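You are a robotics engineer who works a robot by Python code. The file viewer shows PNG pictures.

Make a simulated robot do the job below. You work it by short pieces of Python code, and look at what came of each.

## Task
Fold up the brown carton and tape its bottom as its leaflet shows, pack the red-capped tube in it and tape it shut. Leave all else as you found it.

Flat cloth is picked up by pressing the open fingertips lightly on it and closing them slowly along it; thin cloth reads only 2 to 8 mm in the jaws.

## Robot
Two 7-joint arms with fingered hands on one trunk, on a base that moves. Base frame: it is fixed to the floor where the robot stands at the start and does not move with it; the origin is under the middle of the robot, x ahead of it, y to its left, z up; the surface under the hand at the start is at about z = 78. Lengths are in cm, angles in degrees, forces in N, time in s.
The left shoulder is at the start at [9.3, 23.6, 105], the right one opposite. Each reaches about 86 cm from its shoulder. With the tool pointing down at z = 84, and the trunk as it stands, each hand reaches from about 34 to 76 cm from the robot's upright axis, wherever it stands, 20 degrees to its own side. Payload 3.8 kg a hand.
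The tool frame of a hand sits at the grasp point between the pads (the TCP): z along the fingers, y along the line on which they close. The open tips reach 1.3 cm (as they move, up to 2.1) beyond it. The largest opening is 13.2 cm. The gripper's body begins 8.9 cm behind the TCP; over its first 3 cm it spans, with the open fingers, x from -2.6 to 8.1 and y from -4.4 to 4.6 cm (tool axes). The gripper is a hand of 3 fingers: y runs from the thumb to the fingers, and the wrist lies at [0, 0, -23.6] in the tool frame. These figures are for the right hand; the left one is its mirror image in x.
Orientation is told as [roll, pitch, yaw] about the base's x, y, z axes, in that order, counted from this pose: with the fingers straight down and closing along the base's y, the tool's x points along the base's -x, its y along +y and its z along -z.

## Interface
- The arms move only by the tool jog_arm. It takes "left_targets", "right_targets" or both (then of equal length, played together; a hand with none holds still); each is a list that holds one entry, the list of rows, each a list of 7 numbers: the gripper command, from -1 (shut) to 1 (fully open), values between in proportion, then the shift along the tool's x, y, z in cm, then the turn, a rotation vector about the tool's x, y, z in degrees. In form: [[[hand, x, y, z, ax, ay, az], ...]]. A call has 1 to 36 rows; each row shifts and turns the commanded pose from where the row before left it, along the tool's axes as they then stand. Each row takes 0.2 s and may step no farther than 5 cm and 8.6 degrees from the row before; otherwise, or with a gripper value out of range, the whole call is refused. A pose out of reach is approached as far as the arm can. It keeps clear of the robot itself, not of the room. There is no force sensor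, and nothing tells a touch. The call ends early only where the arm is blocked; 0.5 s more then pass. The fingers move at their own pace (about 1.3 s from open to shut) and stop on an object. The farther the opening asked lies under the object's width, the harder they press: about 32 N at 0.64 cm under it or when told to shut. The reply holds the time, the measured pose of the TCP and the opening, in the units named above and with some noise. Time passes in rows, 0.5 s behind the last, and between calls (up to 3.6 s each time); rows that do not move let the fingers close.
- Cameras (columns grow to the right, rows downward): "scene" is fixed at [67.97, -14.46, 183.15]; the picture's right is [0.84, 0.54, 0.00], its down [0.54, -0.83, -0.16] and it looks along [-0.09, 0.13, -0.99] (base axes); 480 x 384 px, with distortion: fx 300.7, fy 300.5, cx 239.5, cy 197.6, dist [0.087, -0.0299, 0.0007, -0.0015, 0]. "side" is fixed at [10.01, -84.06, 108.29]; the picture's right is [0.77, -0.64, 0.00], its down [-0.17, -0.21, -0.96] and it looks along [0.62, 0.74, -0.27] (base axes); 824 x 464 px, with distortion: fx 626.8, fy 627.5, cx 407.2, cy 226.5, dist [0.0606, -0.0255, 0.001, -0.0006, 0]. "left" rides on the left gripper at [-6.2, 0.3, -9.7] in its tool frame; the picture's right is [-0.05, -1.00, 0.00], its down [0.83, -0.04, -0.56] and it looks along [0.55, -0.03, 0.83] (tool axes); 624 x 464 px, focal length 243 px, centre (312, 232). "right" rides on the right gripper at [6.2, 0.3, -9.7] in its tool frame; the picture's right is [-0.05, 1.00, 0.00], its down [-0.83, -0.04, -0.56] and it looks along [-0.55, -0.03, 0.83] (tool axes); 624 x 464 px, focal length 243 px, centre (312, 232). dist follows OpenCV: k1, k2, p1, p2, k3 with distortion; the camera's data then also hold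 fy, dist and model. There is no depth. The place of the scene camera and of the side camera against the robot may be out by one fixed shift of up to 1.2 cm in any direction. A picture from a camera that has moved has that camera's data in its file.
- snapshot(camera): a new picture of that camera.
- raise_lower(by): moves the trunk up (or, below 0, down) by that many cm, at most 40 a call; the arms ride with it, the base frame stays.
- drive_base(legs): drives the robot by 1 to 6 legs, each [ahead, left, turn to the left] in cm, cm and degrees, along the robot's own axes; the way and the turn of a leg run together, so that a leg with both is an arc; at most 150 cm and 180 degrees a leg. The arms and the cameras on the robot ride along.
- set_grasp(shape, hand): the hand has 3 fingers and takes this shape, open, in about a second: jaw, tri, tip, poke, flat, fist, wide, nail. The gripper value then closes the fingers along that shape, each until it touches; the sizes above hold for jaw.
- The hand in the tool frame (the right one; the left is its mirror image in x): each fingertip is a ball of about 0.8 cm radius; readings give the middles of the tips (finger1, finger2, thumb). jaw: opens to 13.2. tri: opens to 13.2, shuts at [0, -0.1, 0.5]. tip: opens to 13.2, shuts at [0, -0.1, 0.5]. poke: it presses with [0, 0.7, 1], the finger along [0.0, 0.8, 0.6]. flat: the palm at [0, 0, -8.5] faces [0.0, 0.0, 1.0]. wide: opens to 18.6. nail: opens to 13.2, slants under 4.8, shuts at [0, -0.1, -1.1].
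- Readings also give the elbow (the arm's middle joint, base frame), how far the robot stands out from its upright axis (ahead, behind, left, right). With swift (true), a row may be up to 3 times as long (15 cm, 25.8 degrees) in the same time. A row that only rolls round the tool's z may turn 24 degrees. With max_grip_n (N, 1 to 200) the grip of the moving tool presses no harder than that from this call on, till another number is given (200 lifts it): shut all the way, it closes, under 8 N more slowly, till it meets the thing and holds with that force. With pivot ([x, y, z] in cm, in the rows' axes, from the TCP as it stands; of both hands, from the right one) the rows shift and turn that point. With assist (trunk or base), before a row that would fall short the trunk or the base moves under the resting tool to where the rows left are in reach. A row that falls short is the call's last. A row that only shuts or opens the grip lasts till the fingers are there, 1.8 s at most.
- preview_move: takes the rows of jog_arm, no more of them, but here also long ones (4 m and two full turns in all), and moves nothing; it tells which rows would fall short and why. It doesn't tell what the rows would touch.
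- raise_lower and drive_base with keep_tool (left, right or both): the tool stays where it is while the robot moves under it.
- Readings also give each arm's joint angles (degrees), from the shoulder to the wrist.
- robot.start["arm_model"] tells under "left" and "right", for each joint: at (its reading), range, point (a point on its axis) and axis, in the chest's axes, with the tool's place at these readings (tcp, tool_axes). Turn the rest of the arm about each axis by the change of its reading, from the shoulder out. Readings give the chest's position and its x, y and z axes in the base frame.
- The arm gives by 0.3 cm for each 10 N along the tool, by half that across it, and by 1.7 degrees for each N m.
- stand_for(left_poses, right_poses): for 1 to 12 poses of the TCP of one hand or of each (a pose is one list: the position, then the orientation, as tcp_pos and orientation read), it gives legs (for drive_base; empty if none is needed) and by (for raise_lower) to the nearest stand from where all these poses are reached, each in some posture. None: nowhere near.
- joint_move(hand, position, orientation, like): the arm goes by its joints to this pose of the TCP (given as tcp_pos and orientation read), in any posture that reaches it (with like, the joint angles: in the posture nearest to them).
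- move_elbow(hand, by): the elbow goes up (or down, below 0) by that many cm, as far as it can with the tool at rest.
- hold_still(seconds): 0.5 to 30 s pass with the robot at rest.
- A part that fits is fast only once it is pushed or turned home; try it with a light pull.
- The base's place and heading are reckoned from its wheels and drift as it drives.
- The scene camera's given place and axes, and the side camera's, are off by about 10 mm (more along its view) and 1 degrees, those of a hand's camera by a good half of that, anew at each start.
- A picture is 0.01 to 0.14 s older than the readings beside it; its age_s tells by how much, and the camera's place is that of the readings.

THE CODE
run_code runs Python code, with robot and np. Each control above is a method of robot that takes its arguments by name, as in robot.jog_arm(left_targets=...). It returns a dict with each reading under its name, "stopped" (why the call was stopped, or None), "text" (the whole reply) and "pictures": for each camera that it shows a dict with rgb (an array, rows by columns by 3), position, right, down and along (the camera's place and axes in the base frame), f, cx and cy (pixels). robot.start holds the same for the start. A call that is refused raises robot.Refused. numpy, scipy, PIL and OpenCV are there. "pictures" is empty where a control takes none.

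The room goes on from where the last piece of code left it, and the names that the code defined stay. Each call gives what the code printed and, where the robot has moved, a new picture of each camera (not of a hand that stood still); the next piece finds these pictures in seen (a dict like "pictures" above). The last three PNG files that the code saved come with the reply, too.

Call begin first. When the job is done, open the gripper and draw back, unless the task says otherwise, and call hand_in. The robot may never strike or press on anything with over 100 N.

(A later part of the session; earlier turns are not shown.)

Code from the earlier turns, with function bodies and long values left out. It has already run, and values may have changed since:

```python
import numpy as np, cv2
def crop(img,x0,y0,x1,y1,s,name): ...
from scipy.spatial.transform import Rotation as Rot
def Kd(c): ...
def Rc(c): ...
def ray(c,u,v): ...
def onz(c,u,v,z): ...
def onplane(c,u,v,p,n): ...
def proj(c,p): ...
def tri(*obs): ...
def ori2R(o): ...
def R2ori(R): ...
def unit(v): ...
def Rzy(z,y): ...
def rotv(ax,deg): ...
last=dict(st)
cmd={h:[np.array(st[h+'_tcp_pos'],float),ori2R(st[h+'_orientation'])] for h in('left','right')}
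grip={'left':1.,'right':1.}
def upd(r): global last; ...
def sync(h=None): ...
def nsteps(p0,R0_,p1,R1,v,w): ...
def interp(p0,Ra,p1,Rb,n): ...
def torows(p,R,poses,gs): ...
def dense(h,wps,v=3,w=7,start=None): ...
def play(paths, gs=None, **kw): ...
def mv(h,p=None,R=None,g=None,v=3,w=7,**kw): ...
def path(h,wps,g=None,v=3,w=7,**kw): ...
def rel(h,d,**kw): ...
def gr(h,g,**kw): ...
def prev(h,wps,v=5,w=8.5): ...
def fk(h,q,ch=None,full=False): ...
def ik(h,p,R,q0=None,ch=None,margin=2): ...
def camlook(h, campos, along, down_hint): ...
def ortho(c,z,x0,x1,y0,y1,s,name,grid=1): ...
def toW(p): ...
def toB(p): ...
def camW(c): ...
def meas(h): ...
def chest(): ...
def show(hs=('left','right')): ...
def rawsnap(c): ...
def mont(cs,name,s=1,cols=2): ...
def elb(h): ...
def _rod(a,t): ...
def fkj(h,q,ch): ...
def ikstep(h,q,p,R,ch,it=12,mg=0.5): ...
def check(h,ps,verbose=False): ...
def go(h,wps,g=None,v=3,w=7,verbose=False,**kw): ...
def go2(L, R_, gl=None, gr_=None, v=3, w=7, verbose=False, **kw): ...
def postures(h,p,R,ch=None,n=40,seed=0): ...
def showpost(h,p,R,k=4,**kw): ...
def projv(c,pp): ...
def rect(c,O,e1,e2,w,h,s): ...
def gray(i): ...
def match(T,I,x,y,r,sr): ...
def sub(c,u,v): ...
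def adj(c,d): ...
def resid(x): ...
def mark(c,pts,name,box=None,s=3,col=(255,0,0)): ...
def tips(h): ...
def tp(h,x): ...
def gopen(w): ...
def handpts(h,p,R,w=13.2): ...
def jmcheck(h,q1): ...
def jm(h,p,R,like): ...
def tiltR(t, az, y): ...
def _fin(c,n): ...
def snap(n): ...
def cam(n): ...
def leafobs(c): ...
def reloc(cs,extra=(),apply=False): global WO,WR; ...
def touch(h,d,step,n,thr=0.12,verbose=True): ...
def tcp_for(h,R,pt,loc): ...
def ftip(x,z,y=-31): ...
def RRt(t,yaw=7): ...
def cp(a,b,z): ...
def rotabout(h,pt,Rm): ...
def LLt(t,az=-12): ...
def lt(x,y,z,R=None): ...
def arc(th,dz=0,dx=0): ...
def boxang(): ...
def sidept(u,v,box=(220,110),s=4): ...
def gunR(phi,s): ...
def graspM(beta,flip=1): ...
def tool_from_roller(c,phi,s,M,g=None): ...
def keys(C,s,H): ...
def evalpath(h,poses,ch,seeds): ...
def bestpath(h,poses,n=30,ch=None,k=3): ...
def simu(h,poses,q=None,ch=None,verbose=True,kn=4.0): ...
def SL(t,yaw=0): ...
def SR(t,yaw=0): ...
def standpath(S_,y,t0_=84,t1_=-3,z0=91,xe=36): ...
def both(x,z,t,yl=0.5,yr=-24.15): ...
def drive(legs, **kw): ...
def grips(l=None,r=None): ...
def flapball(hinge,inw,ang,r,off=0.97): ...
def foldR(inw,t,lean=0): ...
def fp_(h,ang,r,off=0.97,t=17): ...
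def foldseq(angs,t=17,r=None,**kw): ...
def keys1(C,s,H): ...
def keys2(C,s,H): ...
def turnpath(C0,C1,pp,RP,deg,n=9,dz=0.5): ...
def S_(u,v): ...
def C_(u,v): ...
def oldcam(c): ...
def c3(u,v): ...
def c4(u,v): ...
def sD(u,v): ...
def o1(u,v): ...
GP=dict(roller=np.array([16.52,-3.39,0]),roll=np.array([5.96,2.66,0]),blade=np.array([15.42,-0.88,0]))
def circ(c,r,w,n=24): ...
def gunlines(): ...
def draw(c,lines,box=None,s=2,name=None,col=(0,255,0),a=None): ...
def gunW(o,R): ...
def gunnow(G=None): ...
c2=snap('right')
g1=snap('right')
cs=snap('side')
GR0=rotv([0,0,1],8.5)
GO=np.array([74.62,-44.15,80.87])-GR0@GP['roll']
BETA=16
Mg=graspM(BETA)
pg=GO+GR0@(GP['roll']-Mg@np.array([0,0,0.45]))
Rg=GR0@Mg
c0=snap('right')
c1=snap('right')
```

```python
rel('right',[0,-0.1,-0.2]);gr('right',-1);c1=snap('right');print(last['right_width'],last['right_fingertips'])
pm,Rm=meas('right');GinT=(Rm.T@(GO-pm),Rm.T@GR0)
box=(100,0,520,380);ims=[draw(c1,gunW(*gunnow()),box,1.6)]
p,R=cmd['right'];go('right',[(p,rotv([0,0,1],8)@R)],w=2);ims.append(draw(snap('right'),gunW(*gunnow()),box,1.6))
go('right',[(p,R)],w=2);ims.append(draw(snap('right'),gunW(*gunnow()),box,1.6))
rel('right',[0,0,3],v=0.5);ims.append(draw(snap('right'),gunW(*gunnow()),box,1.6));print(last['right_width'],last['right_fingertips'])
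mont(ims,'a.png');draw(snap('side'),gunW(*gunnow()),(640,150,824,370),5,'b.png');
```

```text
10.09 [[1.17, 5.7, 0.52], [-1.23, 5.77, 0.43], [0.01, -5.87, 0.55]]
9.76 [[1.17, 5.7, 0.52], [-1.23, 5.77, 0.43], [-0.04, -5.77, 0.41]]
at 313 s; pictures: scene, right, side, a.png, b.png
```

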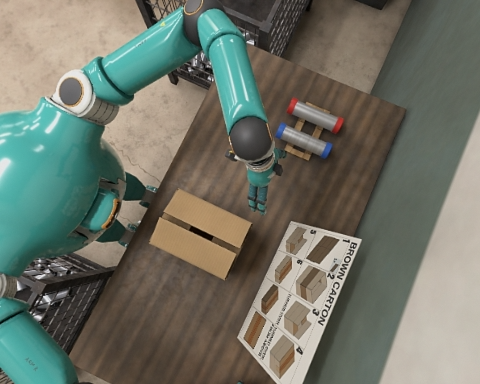

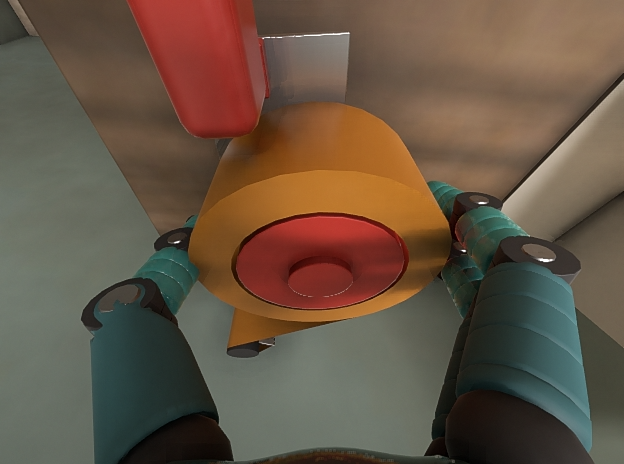

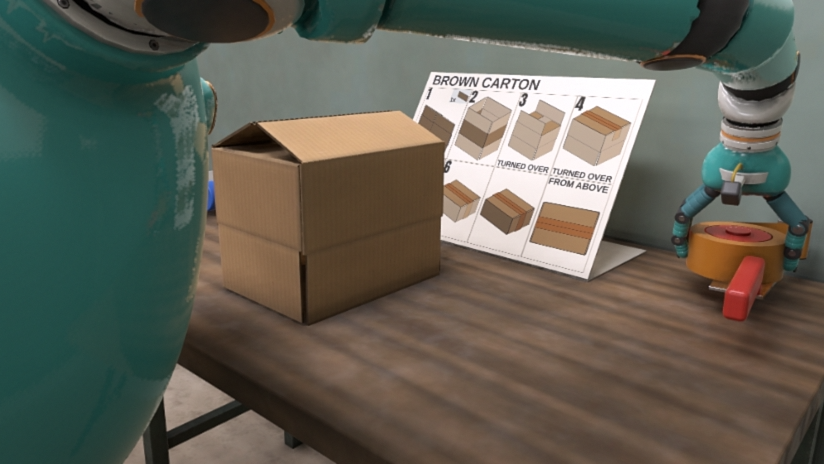

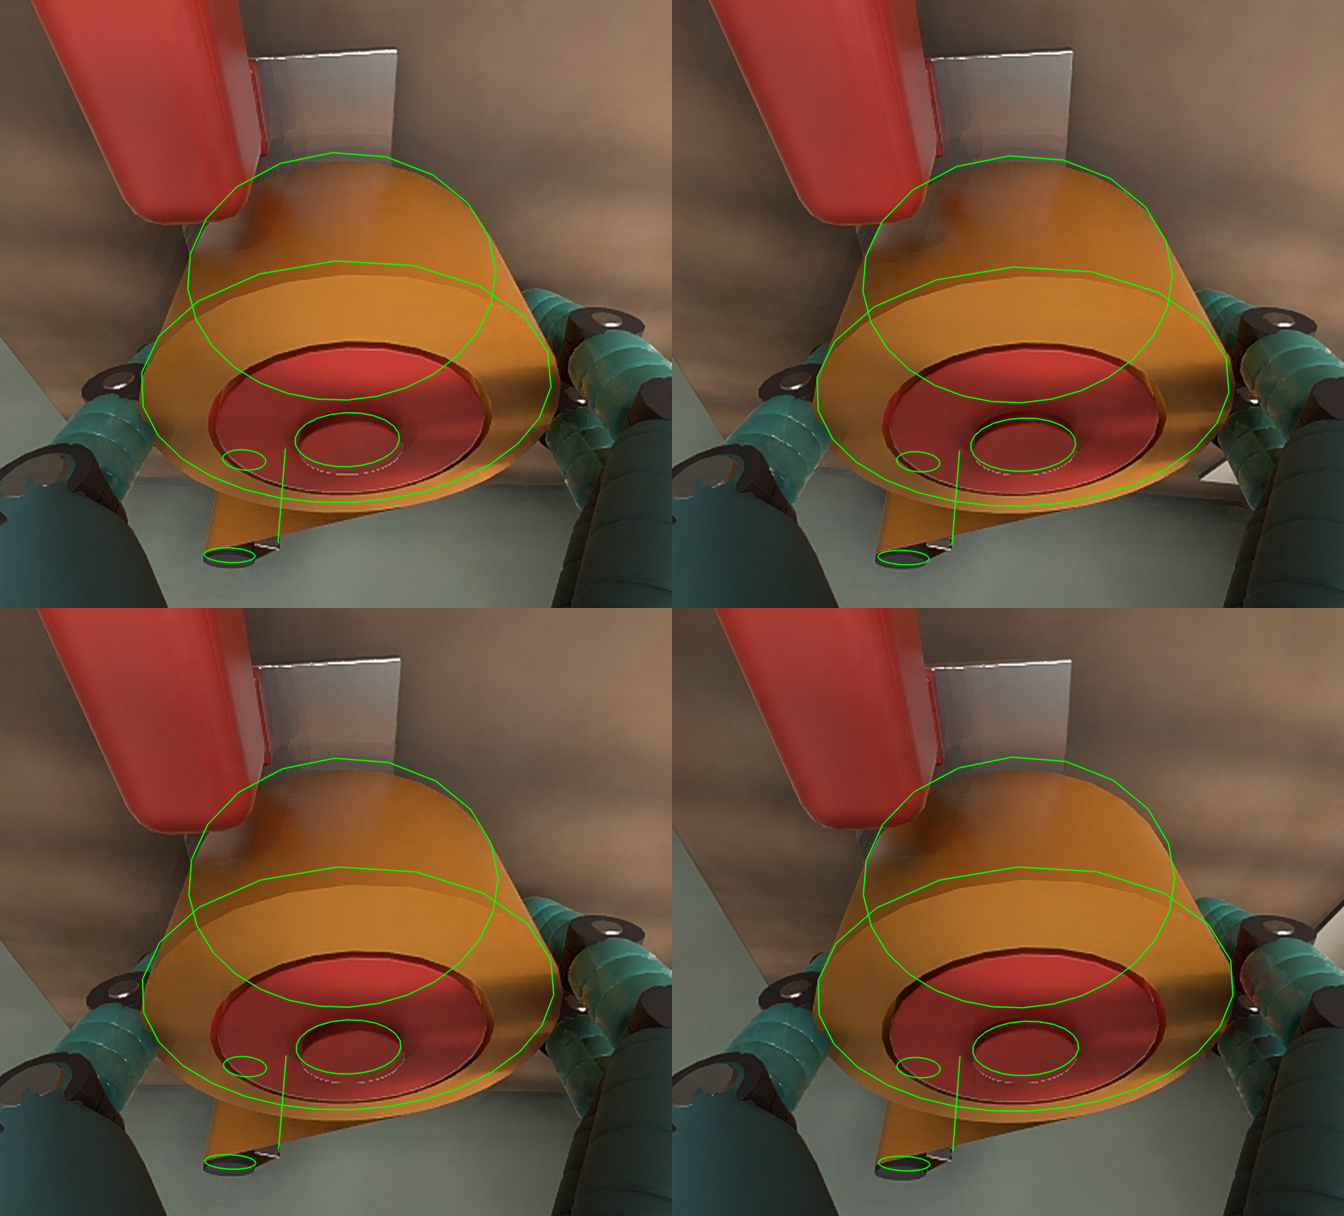

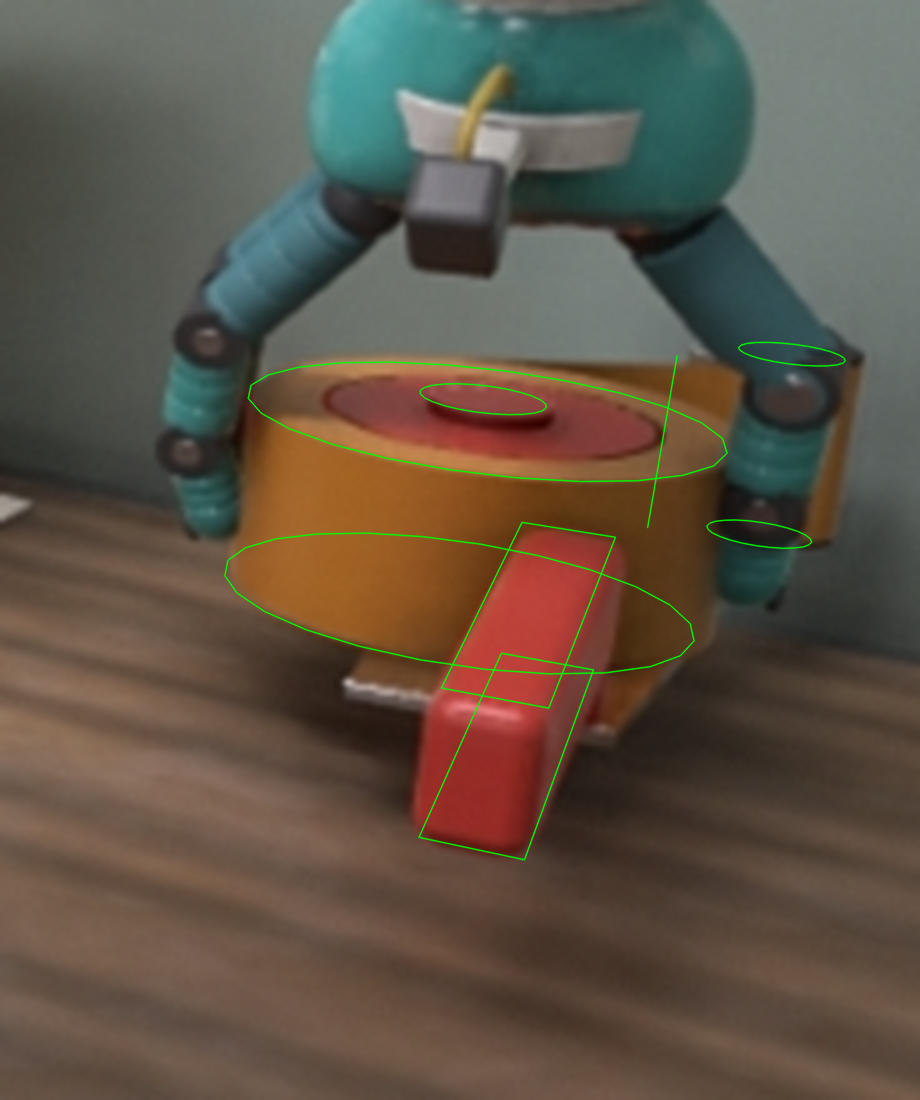

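```python
SD=np.array([-1.,0,0])
def gunpose(c,phi,s=None,G=None):
    # tool pose that puts the roller's centre at c with gun angle phi
    G=G or GinT;Rg_=gunR(phi,SD if s is None else s);R=Rg_@G[1].T
    return np.array(c,float)-R@(G[0]+G[1]@GP['roller']),R
def rollernow():
    o,R=gunnow();return o+R@GP['roller']
def gunsweep(poses):
    A=np.concatenate([np.concatenate(gunW(p+R@GinT[0],R@GinT[1])) for p,R in poses]);print('gun box',A.min(0).round(1),A.max(0).round(1));return A
go('left',[([44,16,112],SL(15))],g=gopen(7))
st1=gunpose([60,-24,103],272)
wps=[(cmd['right'][0]+[-3,0,8],None),([66,-40,104],None),st1]
ps=dense('right',wps,2.5,5);gunsweep(ps);o=simu('right',ps)
```

```text
gun box [ 47.  -50.5  83.6] [ 86.3 -21.6 132.3]
sim right maxerr 1.59 min elbow z 113 min wrist z 109 end elbow [ 37. -49. 114.] qend [ 93.  56. -49.  47. 148. -84.  16.] margins [55. 67. 66. 11. 16.  5. 85.]
at 314 s; pictures: scene, left, side
```

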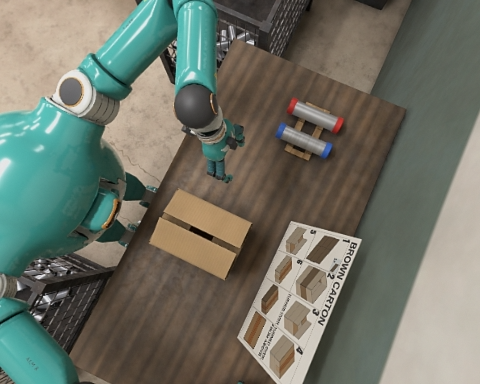

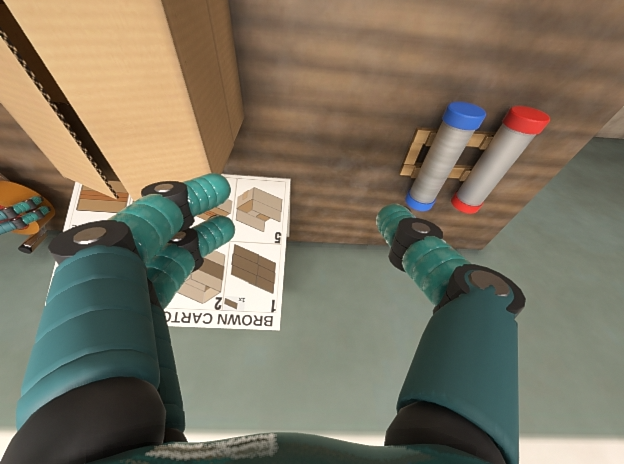

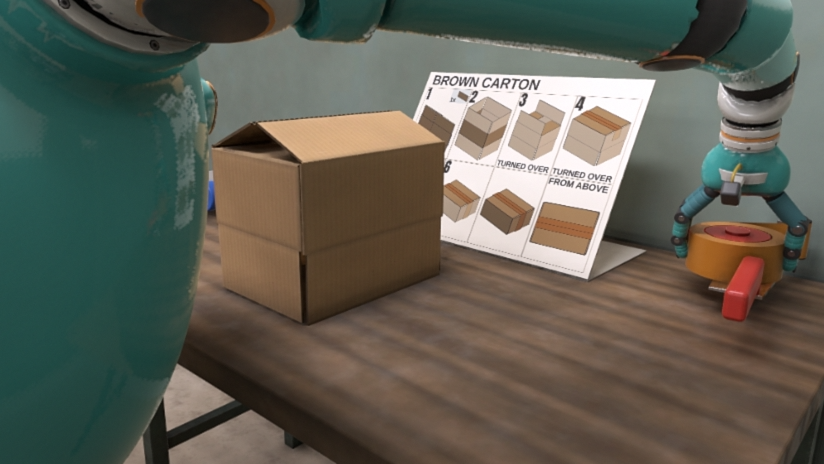

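```python
st1=gunpose([54,-22,103],272)
wps=[(cmd['right'][0]+[-4,0,7],None),([58,-40,100],None),st1]
ps=dense('right',wps,2.5,5);gunsweep(ps);o=simu('right',ps)
YS=-3.35
ph1=[gunpose([60,-10,103],275),gunpose([60,YS,103],275),gunpose([60,YS,91],275),gunpose([56.7,YS,91],275),gunpose([56.7,YS,98],275),gunpose([47,YS,98],268)]
ps2=dense('right',ph1,2.5,5,start=st1);gunsweep(ps2);o2=simu('right',ps2,o['q'])
if o['err']<0.3: play({'right':ps});show()
```

```text
gun box [ 39.3 -50.5  83.3] [ 86.  -19.6 132.3]
sim right maxerr 0.01 min elbow z 113 min wrist z 109 end elbow [ 33. -55. 116.] qend [ 92.  70. -61.  74. 161. -67.  16.] margins [61. 63. 66. 43.  3. 21. 86.]
gun box [ 45.8 -23.   89.8] [ 72.2  -0.9 132.3]
sim right maxerr 0.01 min elbow z 107 min wrist z 107 end elbow [ 36. -51. 112.] qend [ 88.  58. -58. 101. 136. -35.  36.] margins [ 68.  57.  86.  43.   5.  47. 136.]
left [ 44.3   15.88 112.13] ori [   0.1   15.1 -179.9] w 6.98 err [ 0.3  -0.12  0.13] 0.2 J [121, 89, -68, 121, 108, -95, -29] elb [ 23.  40. 127.]
right [ 60.51 -21.89 113.38] ori [ -5.6  73.8 -95.4] w 9.65 err [0.14 0.22 0.05] 0.4 J [81, 63, -36, 74, 142, -73, 27] elb [ 34. -54. 111.]
t 322.6 stopped None base [15.76, -27.17, 8.4] chest [  4.28  -9.74 113.74]
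at 323 s; pictures: scene, right, side
```

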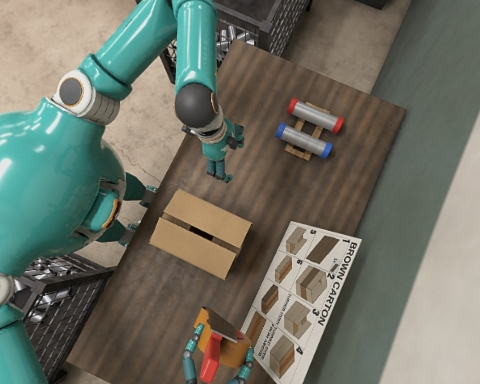

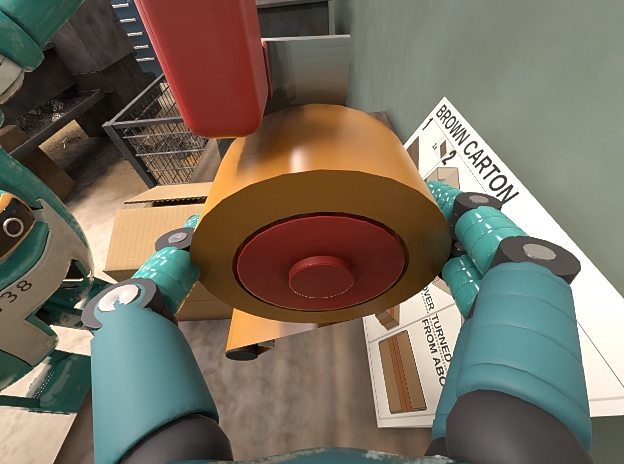

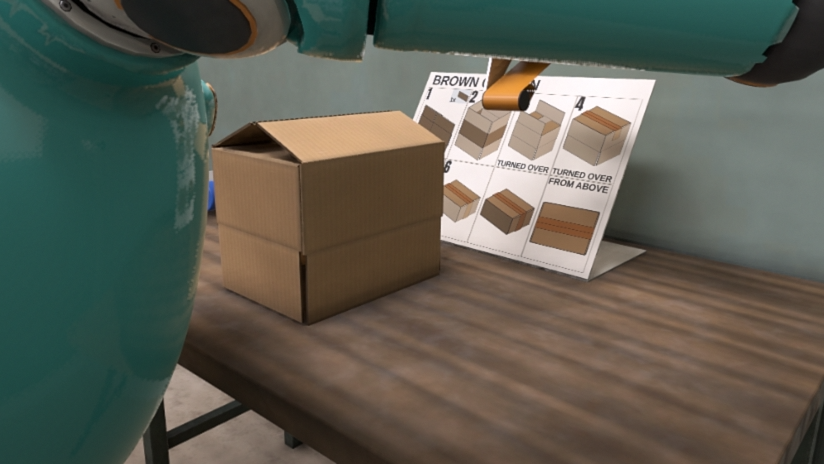

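```python
RH=rotv([1,0,0],-2.3)@SL(15)
def lhold(x,y,z,R=None):
    R=RH if R is None else R;F=np.array(last['left_fingertips']);m=(F[2]+F[0 if F[0][0]<0 else 1])/2
    return (tcp_for('left',R,[x,y,z],m),R)
gr('left',gopen(5.5))
go('left',[lhold(38,6,108),lhold(37.5,YS,104)],v=2.5,verbose=True);print(tips('left'))
go('left',[lhold(37.5,YS,97.6)],v=0.6);print(tips('left'),meas('left')[0]-cmd['left'][0])
for i in range(2):
    rel('left',[0,0,-0.25]);print(tips('left').ravel(),meas('left')[0]-cmd['left'][0],last['left_width'])
mark(snap('side'),[],'a.png',(190,60,550,330),3.5);
```

```text
sim left maxerr 0.00 min elbow z 127 min wrist z 127 end elbow [ 35.  27. 129.] qend [126.  58. -73. 132. 101. -86.  12.] margins [ 44.  59.  74.  10.  55.  21. 147.]
[[ 37.06  -6.91 103.98]
 [ 39.37  -6.81 104.55]
 [ 38.18   0.37 104.05]]
[[36.93 -7.02 98.03]
 [39.25 -7.03 98.62]
 [38.1  -0.16 98.1 ]] [-0.01 -0.15  0.49]
[37.03 -7.08 97.9  39.35 -7.09 98.49 38.18 -0.04 97.98] [ 0.1 -0.2  0.6] 5.36
[37.04 -7.12 97.87 39.36 -7.13 98.46 38.16  0.02 97.9 ] [ 0.1  -0.24  0.82] 5.52
at 330 s; pictures: scene, left, side, a.png
```

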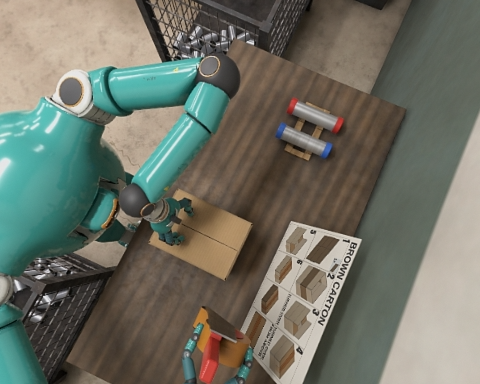

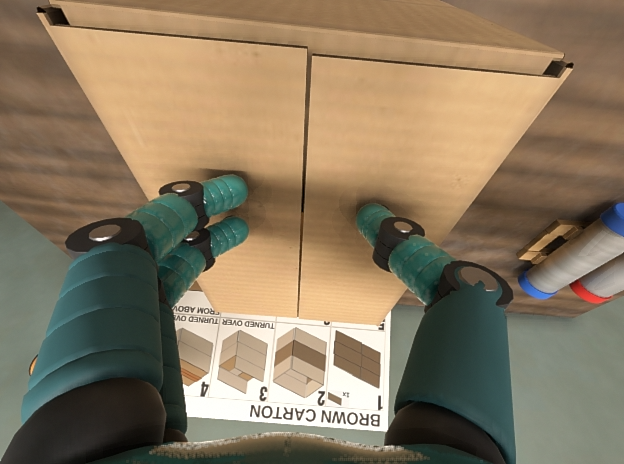

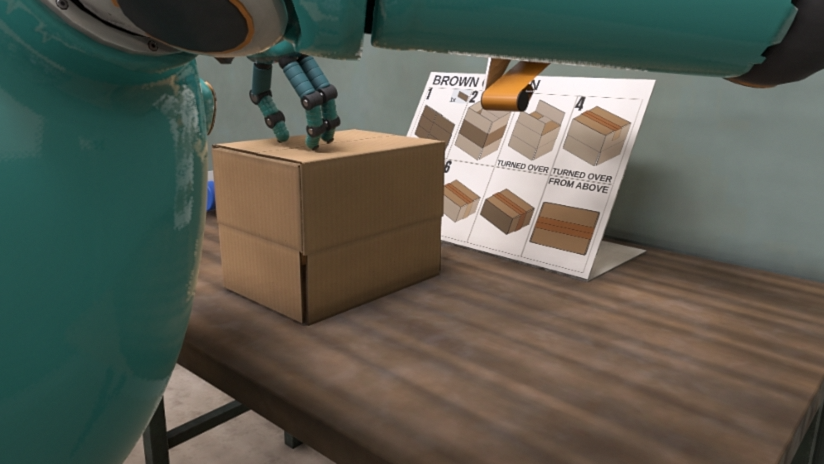

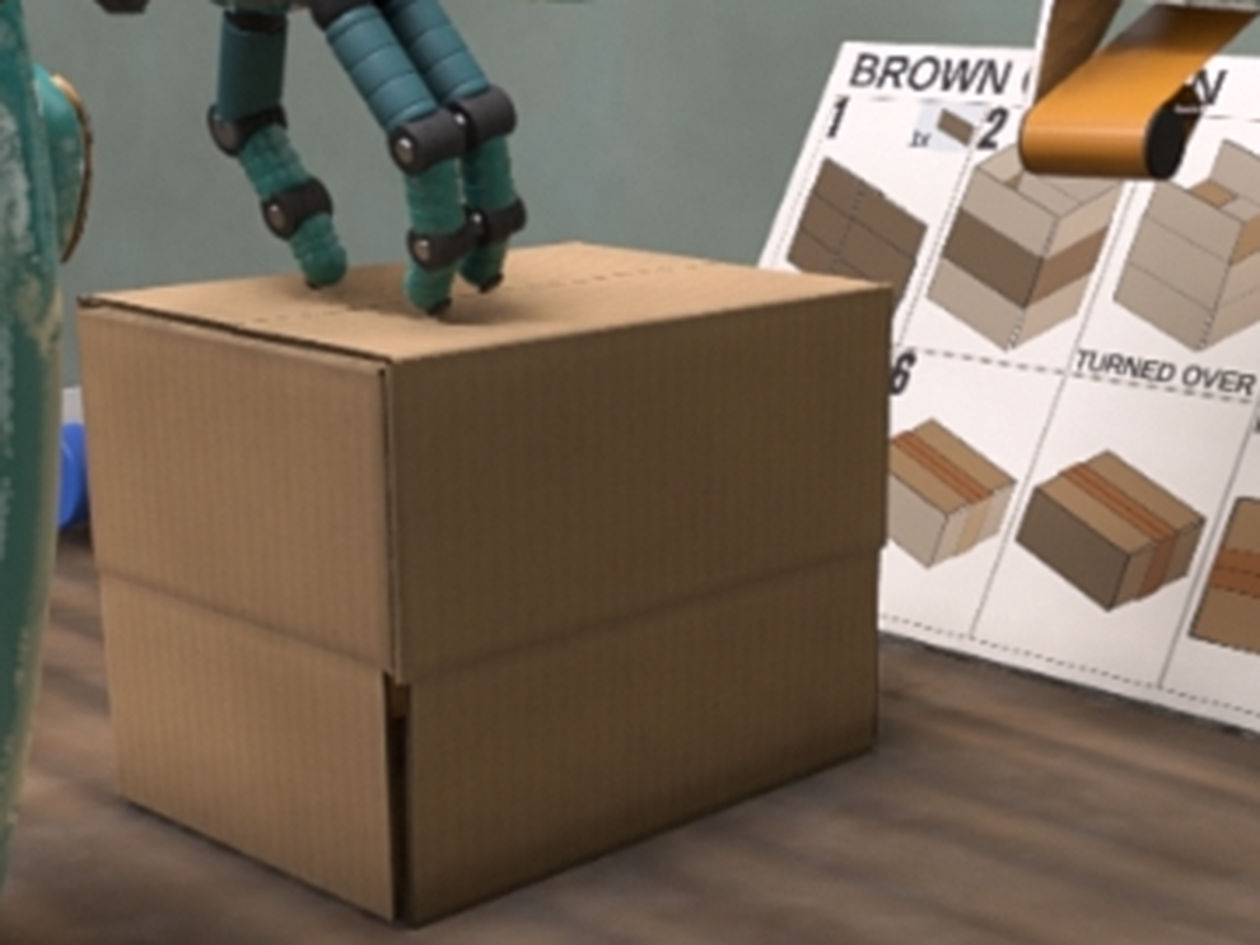

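```python
rel('left',[0,0,0.2])
go('right',[gunpose([57,-10,102],275),gunpose([56.5,YS,100.5],275)],v=2,verbose=True)
def boxlines(cx,cy,yaw,z0,z1,L=24.5,Wd=17.3):
    R=rotv([0,0,1],yaw);f=lambda x,y,z:np.array([cx,cy,0])+R@np.array([x,y,z])
    a,b=L/2,Wd/2
    return [np.array([f(a,b,z),f(a,-b,z),f(-a,-b,z),f(-a,b,z),f(a,b,z)]) for z in(z0,z1)]+[np.array([f(x,y,z0),f(x,y,z1)]) for x in(a,-a) for y in(b,-b)]+[np.array([f(a,0,z1),f(-a,0,z1)])]
BX=[43.3,-3.35,0.5,86.8,97.05]
cl=snap('left');cs=snap('side');cr=snap('right');sc=snap('scene');show()
def over(c,box,s,name=None):
    a=draw(c,gunW(*gunnow()),box,s);return draw(c,boxlines(*BX),box,s,name,(0,200,255),a)
over(cl,(170,220,440,464),5,'a.png');over(cs,(330,0,530,200),5,'b.png');over(cr,(60,0,560,464),2,'c.png');
```

```text
sim right maxerr 0.00 min elbow z 110 min wrist z 117 end elbow [ 40. -43. 110.] qend [ 91.  41. -46.  66. 133. -59.  34.] margins [ 79.  64. 101.  63.  22.  43. 138.]
left [37.99 -3.52 98.56] ori [   2.5   15.3 -179.7] w 5.63 err [ 0.01 -0.09  0.67] 0.5 J [119, 55, -78, 135, 90, -82, 16] elb [ 36.  27. 125.]
right [ 63.36  -3.26 110.16] ori [ -15.9   73.3 -105.1] w 9.64 err [-0.04  0.2  -0.33] 0.5 J [90, 40, -45, 65, 132, -60, 33] elb [ 40. -42. 110.]
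t 333.6 stopped None base [15.76, -27.17, 8.4] chest [  4.05  -9.7  113.86]
at 334 s; pictures: scene, right, side, a.png, b.png, c.png
```

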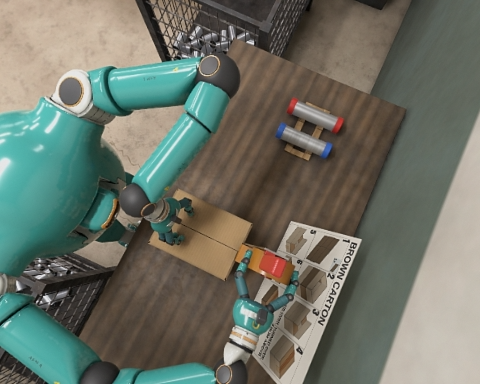

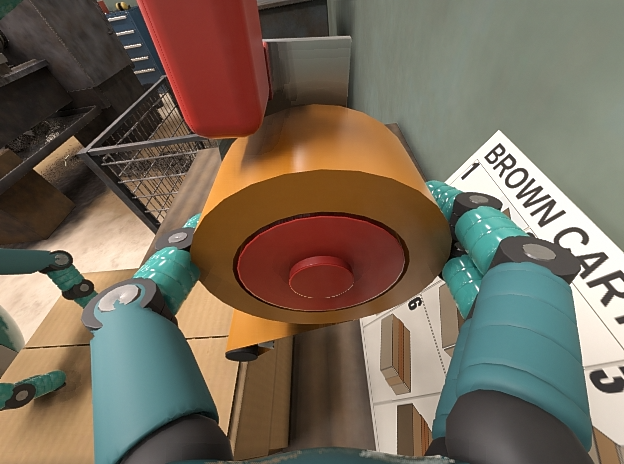

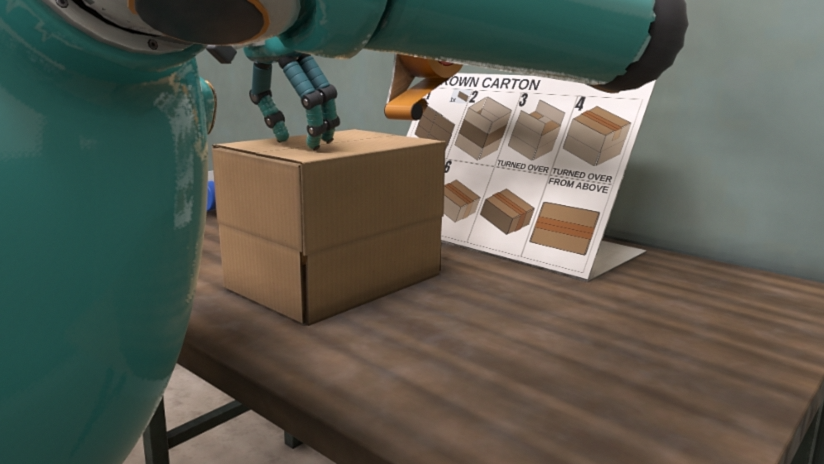

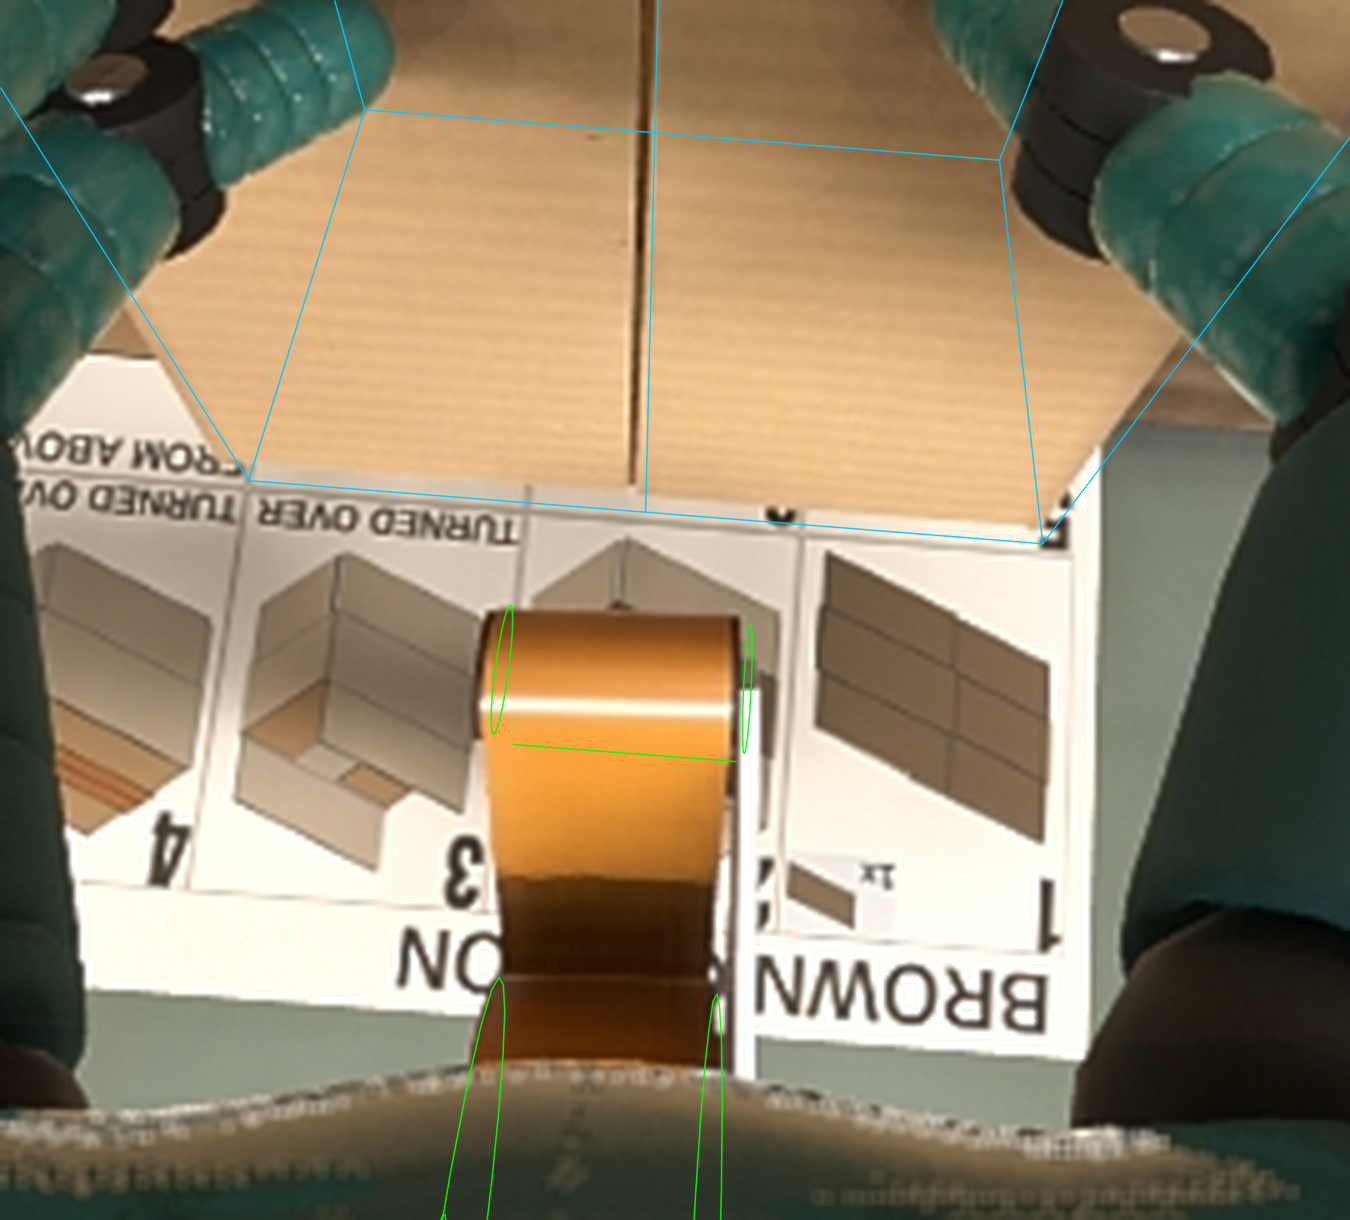

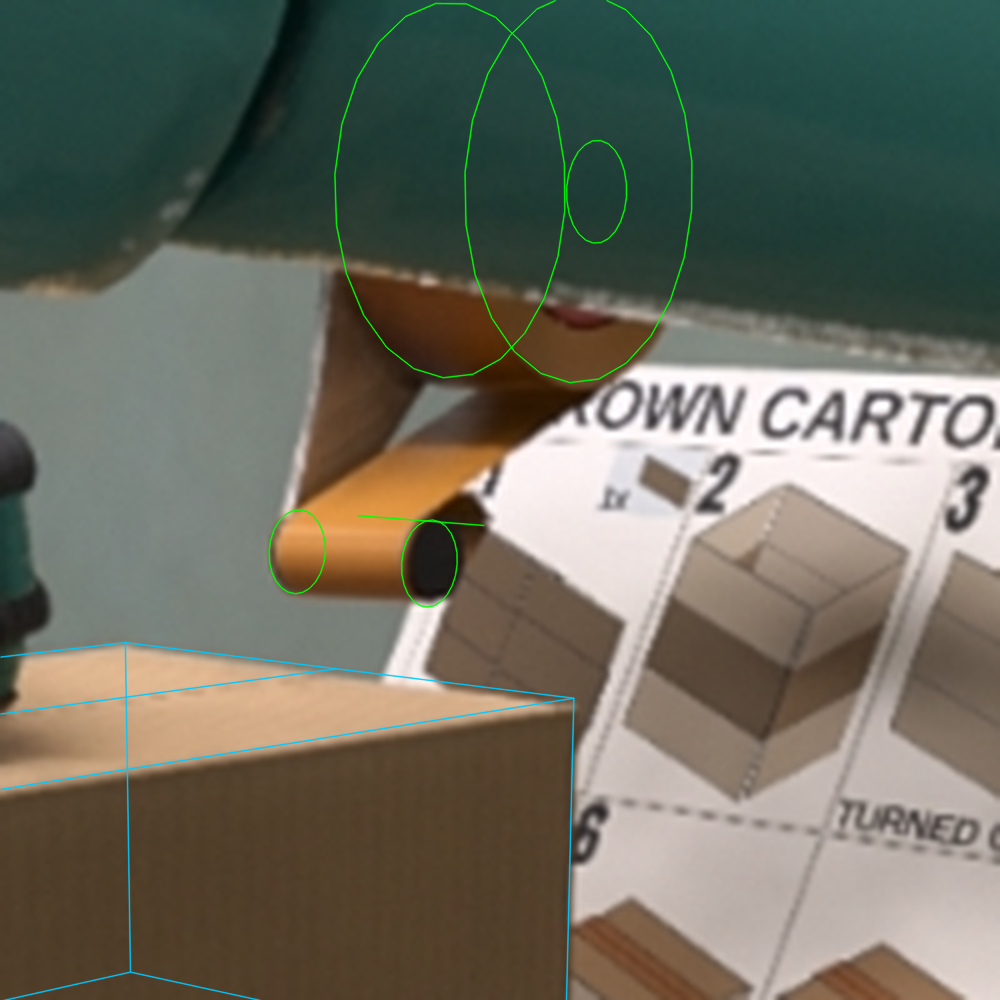

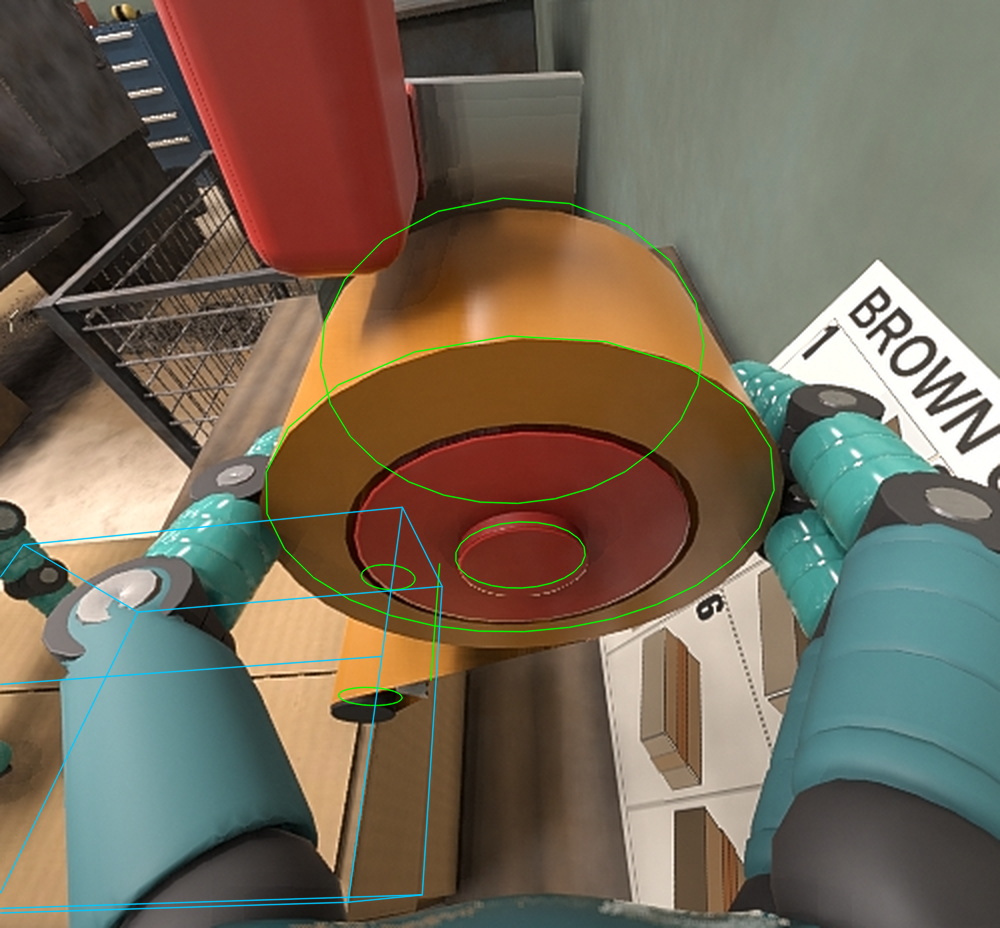

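```python
def gunfix(rv,t=(0,0,0)):
    global GinT
    Rl=Rot.from_rotvec(np.radians(rv)).as_matrix();c=GP['roll']
    GinT=(GinT[0]+GinT[1]@(c-Rl@c+np.array(t,float)),GinT[1]@Rl)
G_orig=GinT
gunfix([0,-2.7,0],[0,0,-0.15])
a0=over(cl,(220,280,400,440),4)
go('right',[gunpose([56.0,YS,99.3],275)],v=1,w=1.5)
cl=snap('left');cs=snap('side');cr=snap('right');print(rollernow());show()
mont([a0,over(cl,(220,280,400,440),4)],'a.png');over(cs,(350,50,480,170),7,'b.png');over(cr,(190,290,330,420),6,'c.png');
```

```text
[56.01 -3.16 99.25]
left [37.99 -3.53 98.58] ori [   2.6   15.1 -179.6] w 5.63 err [ 0.01 -0.1   0.69] 0.3 J [119, 55, -78, 135, 90, -82, 16] elb [ 36.  27. 125.]
right [ 62.92  -3.41 109.21] ori [ -20.6   75.9 -110.2] w 9.64 err [ 0.02  0.19 -0.06] 0.1 J [87, 41, -45, 68, 134, -58, 31] elb [ 39. -43. 108.]
t 334.5 stopped None base [15.76, -27.17, 8.4] chest [  4.06  -9.68 113.92]
at 334 s; pictures: scene, right, side, a.png, b.png, c.png
```

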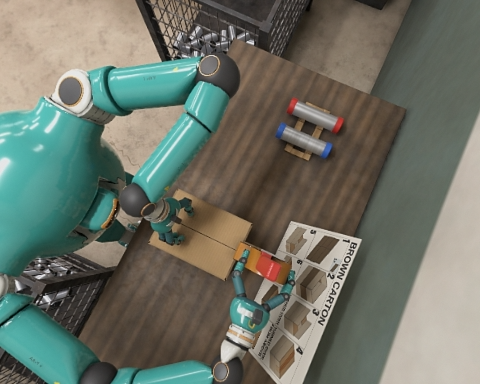

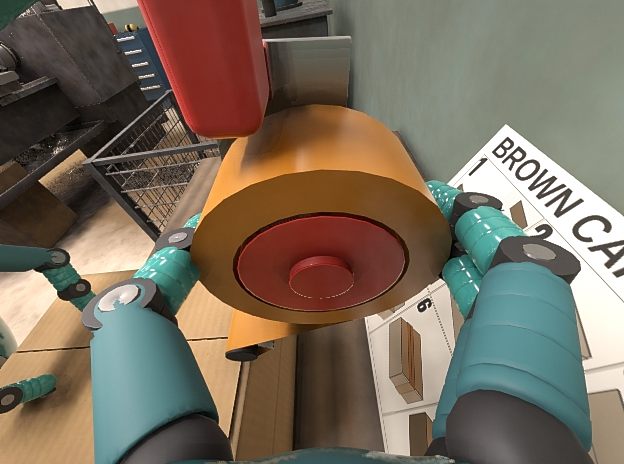

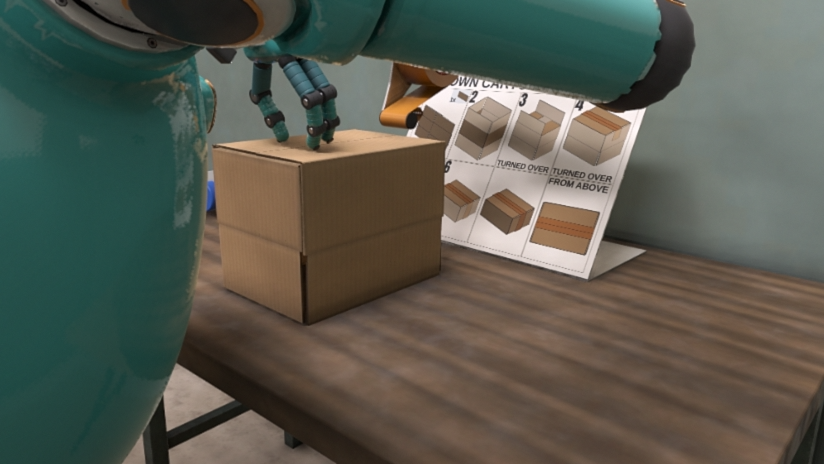

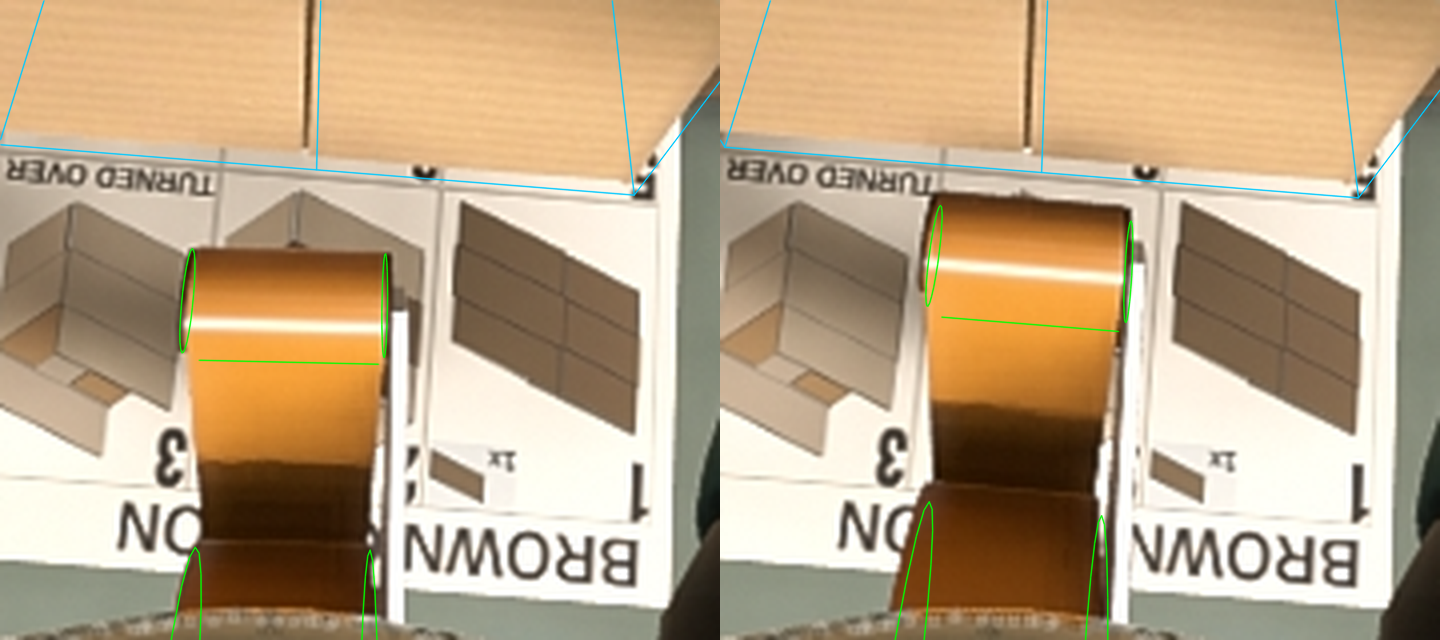

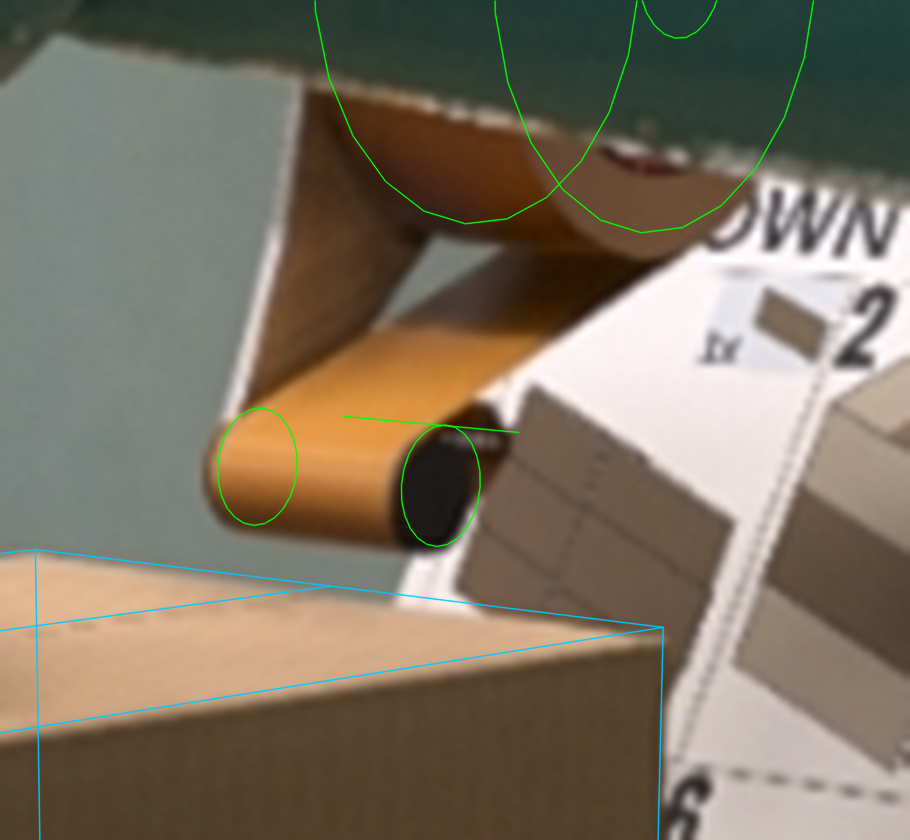

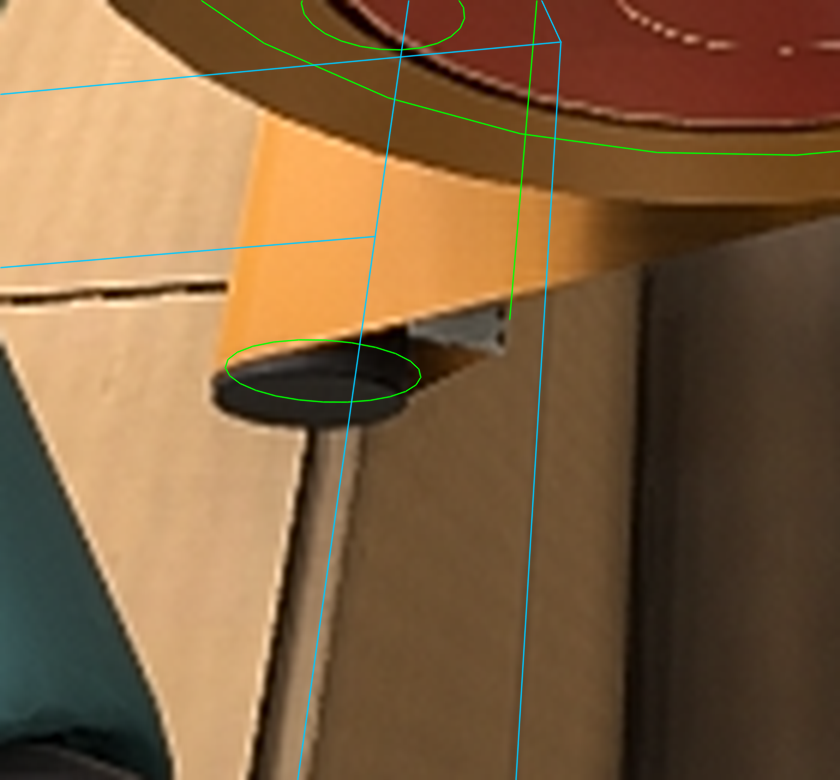

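```python
import inspect
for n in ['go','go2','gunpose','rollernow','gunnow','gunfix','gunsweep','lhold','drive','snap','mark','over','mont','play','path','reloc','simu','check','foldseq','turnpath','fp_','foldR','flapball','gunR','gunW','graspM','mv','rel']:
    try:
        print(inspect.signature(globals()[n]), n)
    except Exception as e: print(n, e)
print(cmd, grip)
print(GP)
print(GinT)
print(rollernow())
```

```text
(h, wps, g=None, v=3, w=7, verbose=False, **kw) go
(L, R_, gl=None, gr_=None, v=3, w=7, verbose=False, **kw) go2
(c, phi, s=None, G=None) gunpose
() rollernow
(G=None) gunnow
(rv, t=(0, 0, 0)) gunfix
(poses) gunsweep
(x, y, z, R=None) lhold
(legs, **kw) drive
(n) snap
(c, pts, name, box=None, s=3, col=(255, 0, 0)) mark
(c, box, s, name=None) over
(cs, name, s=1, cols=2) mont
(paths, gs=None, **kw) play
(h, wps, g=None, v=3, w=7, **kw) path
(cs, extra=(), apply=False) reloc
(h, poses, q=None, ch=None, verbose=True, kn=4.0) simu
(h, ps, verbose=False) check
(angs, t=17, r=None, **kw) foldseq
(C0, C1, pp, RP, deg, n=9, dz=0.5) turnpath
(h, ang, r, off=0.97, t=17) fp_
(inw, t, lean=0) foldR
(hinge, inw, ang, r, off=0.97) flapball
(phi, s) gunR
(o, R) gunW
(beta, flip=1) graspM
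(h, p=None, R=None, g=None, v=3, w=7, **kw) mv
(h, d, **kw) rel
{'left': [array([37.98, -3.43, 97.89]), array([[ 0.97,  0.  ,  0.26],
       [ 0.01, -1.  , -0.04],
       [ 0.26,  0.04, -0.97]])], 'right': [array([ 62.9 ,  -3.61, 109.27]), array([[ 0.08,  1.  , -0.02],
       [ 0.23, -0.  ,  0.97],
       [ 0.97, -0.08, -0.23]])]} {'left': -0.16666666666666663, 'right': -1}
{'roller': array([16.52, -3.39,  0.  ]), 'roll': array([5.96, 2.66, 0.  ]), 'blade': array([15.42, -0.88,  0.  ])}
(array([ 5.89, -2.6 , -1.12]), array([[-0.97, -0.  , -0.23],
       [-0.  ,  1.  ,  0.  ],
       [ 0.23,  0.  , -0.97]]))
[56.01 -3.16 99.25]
at 334 s; pictures: none, as the robot has not moved
```

```python
for n in ['scene','side','left','right']:
    snap(n)
import os
print([f for f in os.listdir('.') if f.endswith('png')][:100])
print(os.getcwd())
```

```text
['a.png', 'c.png', 'b.png']
/workdir/runs/start0
at 334 s; pictures: none, as the robot has not moved
```

```python
cs={n:snap(n) for n in ['scene','side','left','right']}
mont([cs['scene'],cs['side'],cs['left'],cs['right']],'a.png',1.2)
over(cs['left'],(150,100,480,400),3,'b.png')
over(cs['side'],(330,60,700,400),3,'c.png')
show()
```

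```text
left [37.99 -3.53 98.58] ori [   2.6   15.1 -179.6] w 5.63 err [ 0.01 -0.1   0.69] 0.3 J [119, 55, -78, 135, 90, -82, 16] elb [ 36.  27. 125.]
right [ 62.92  -3.41 109.21] ori [ -20.6   75.9 -110.2] w 9.64 err [ 0.02  0.19 -0.06] 0.1 J [87, 41, -45, 68, 134, -58, 31] elb [ 39. -43. 108.]
t 334.5 stopped None base [15.76, -27.17, 8.4] chest [  4.06  -9.68 113.92]
at 334 s; pictures: a.png, b.png, c.png
```

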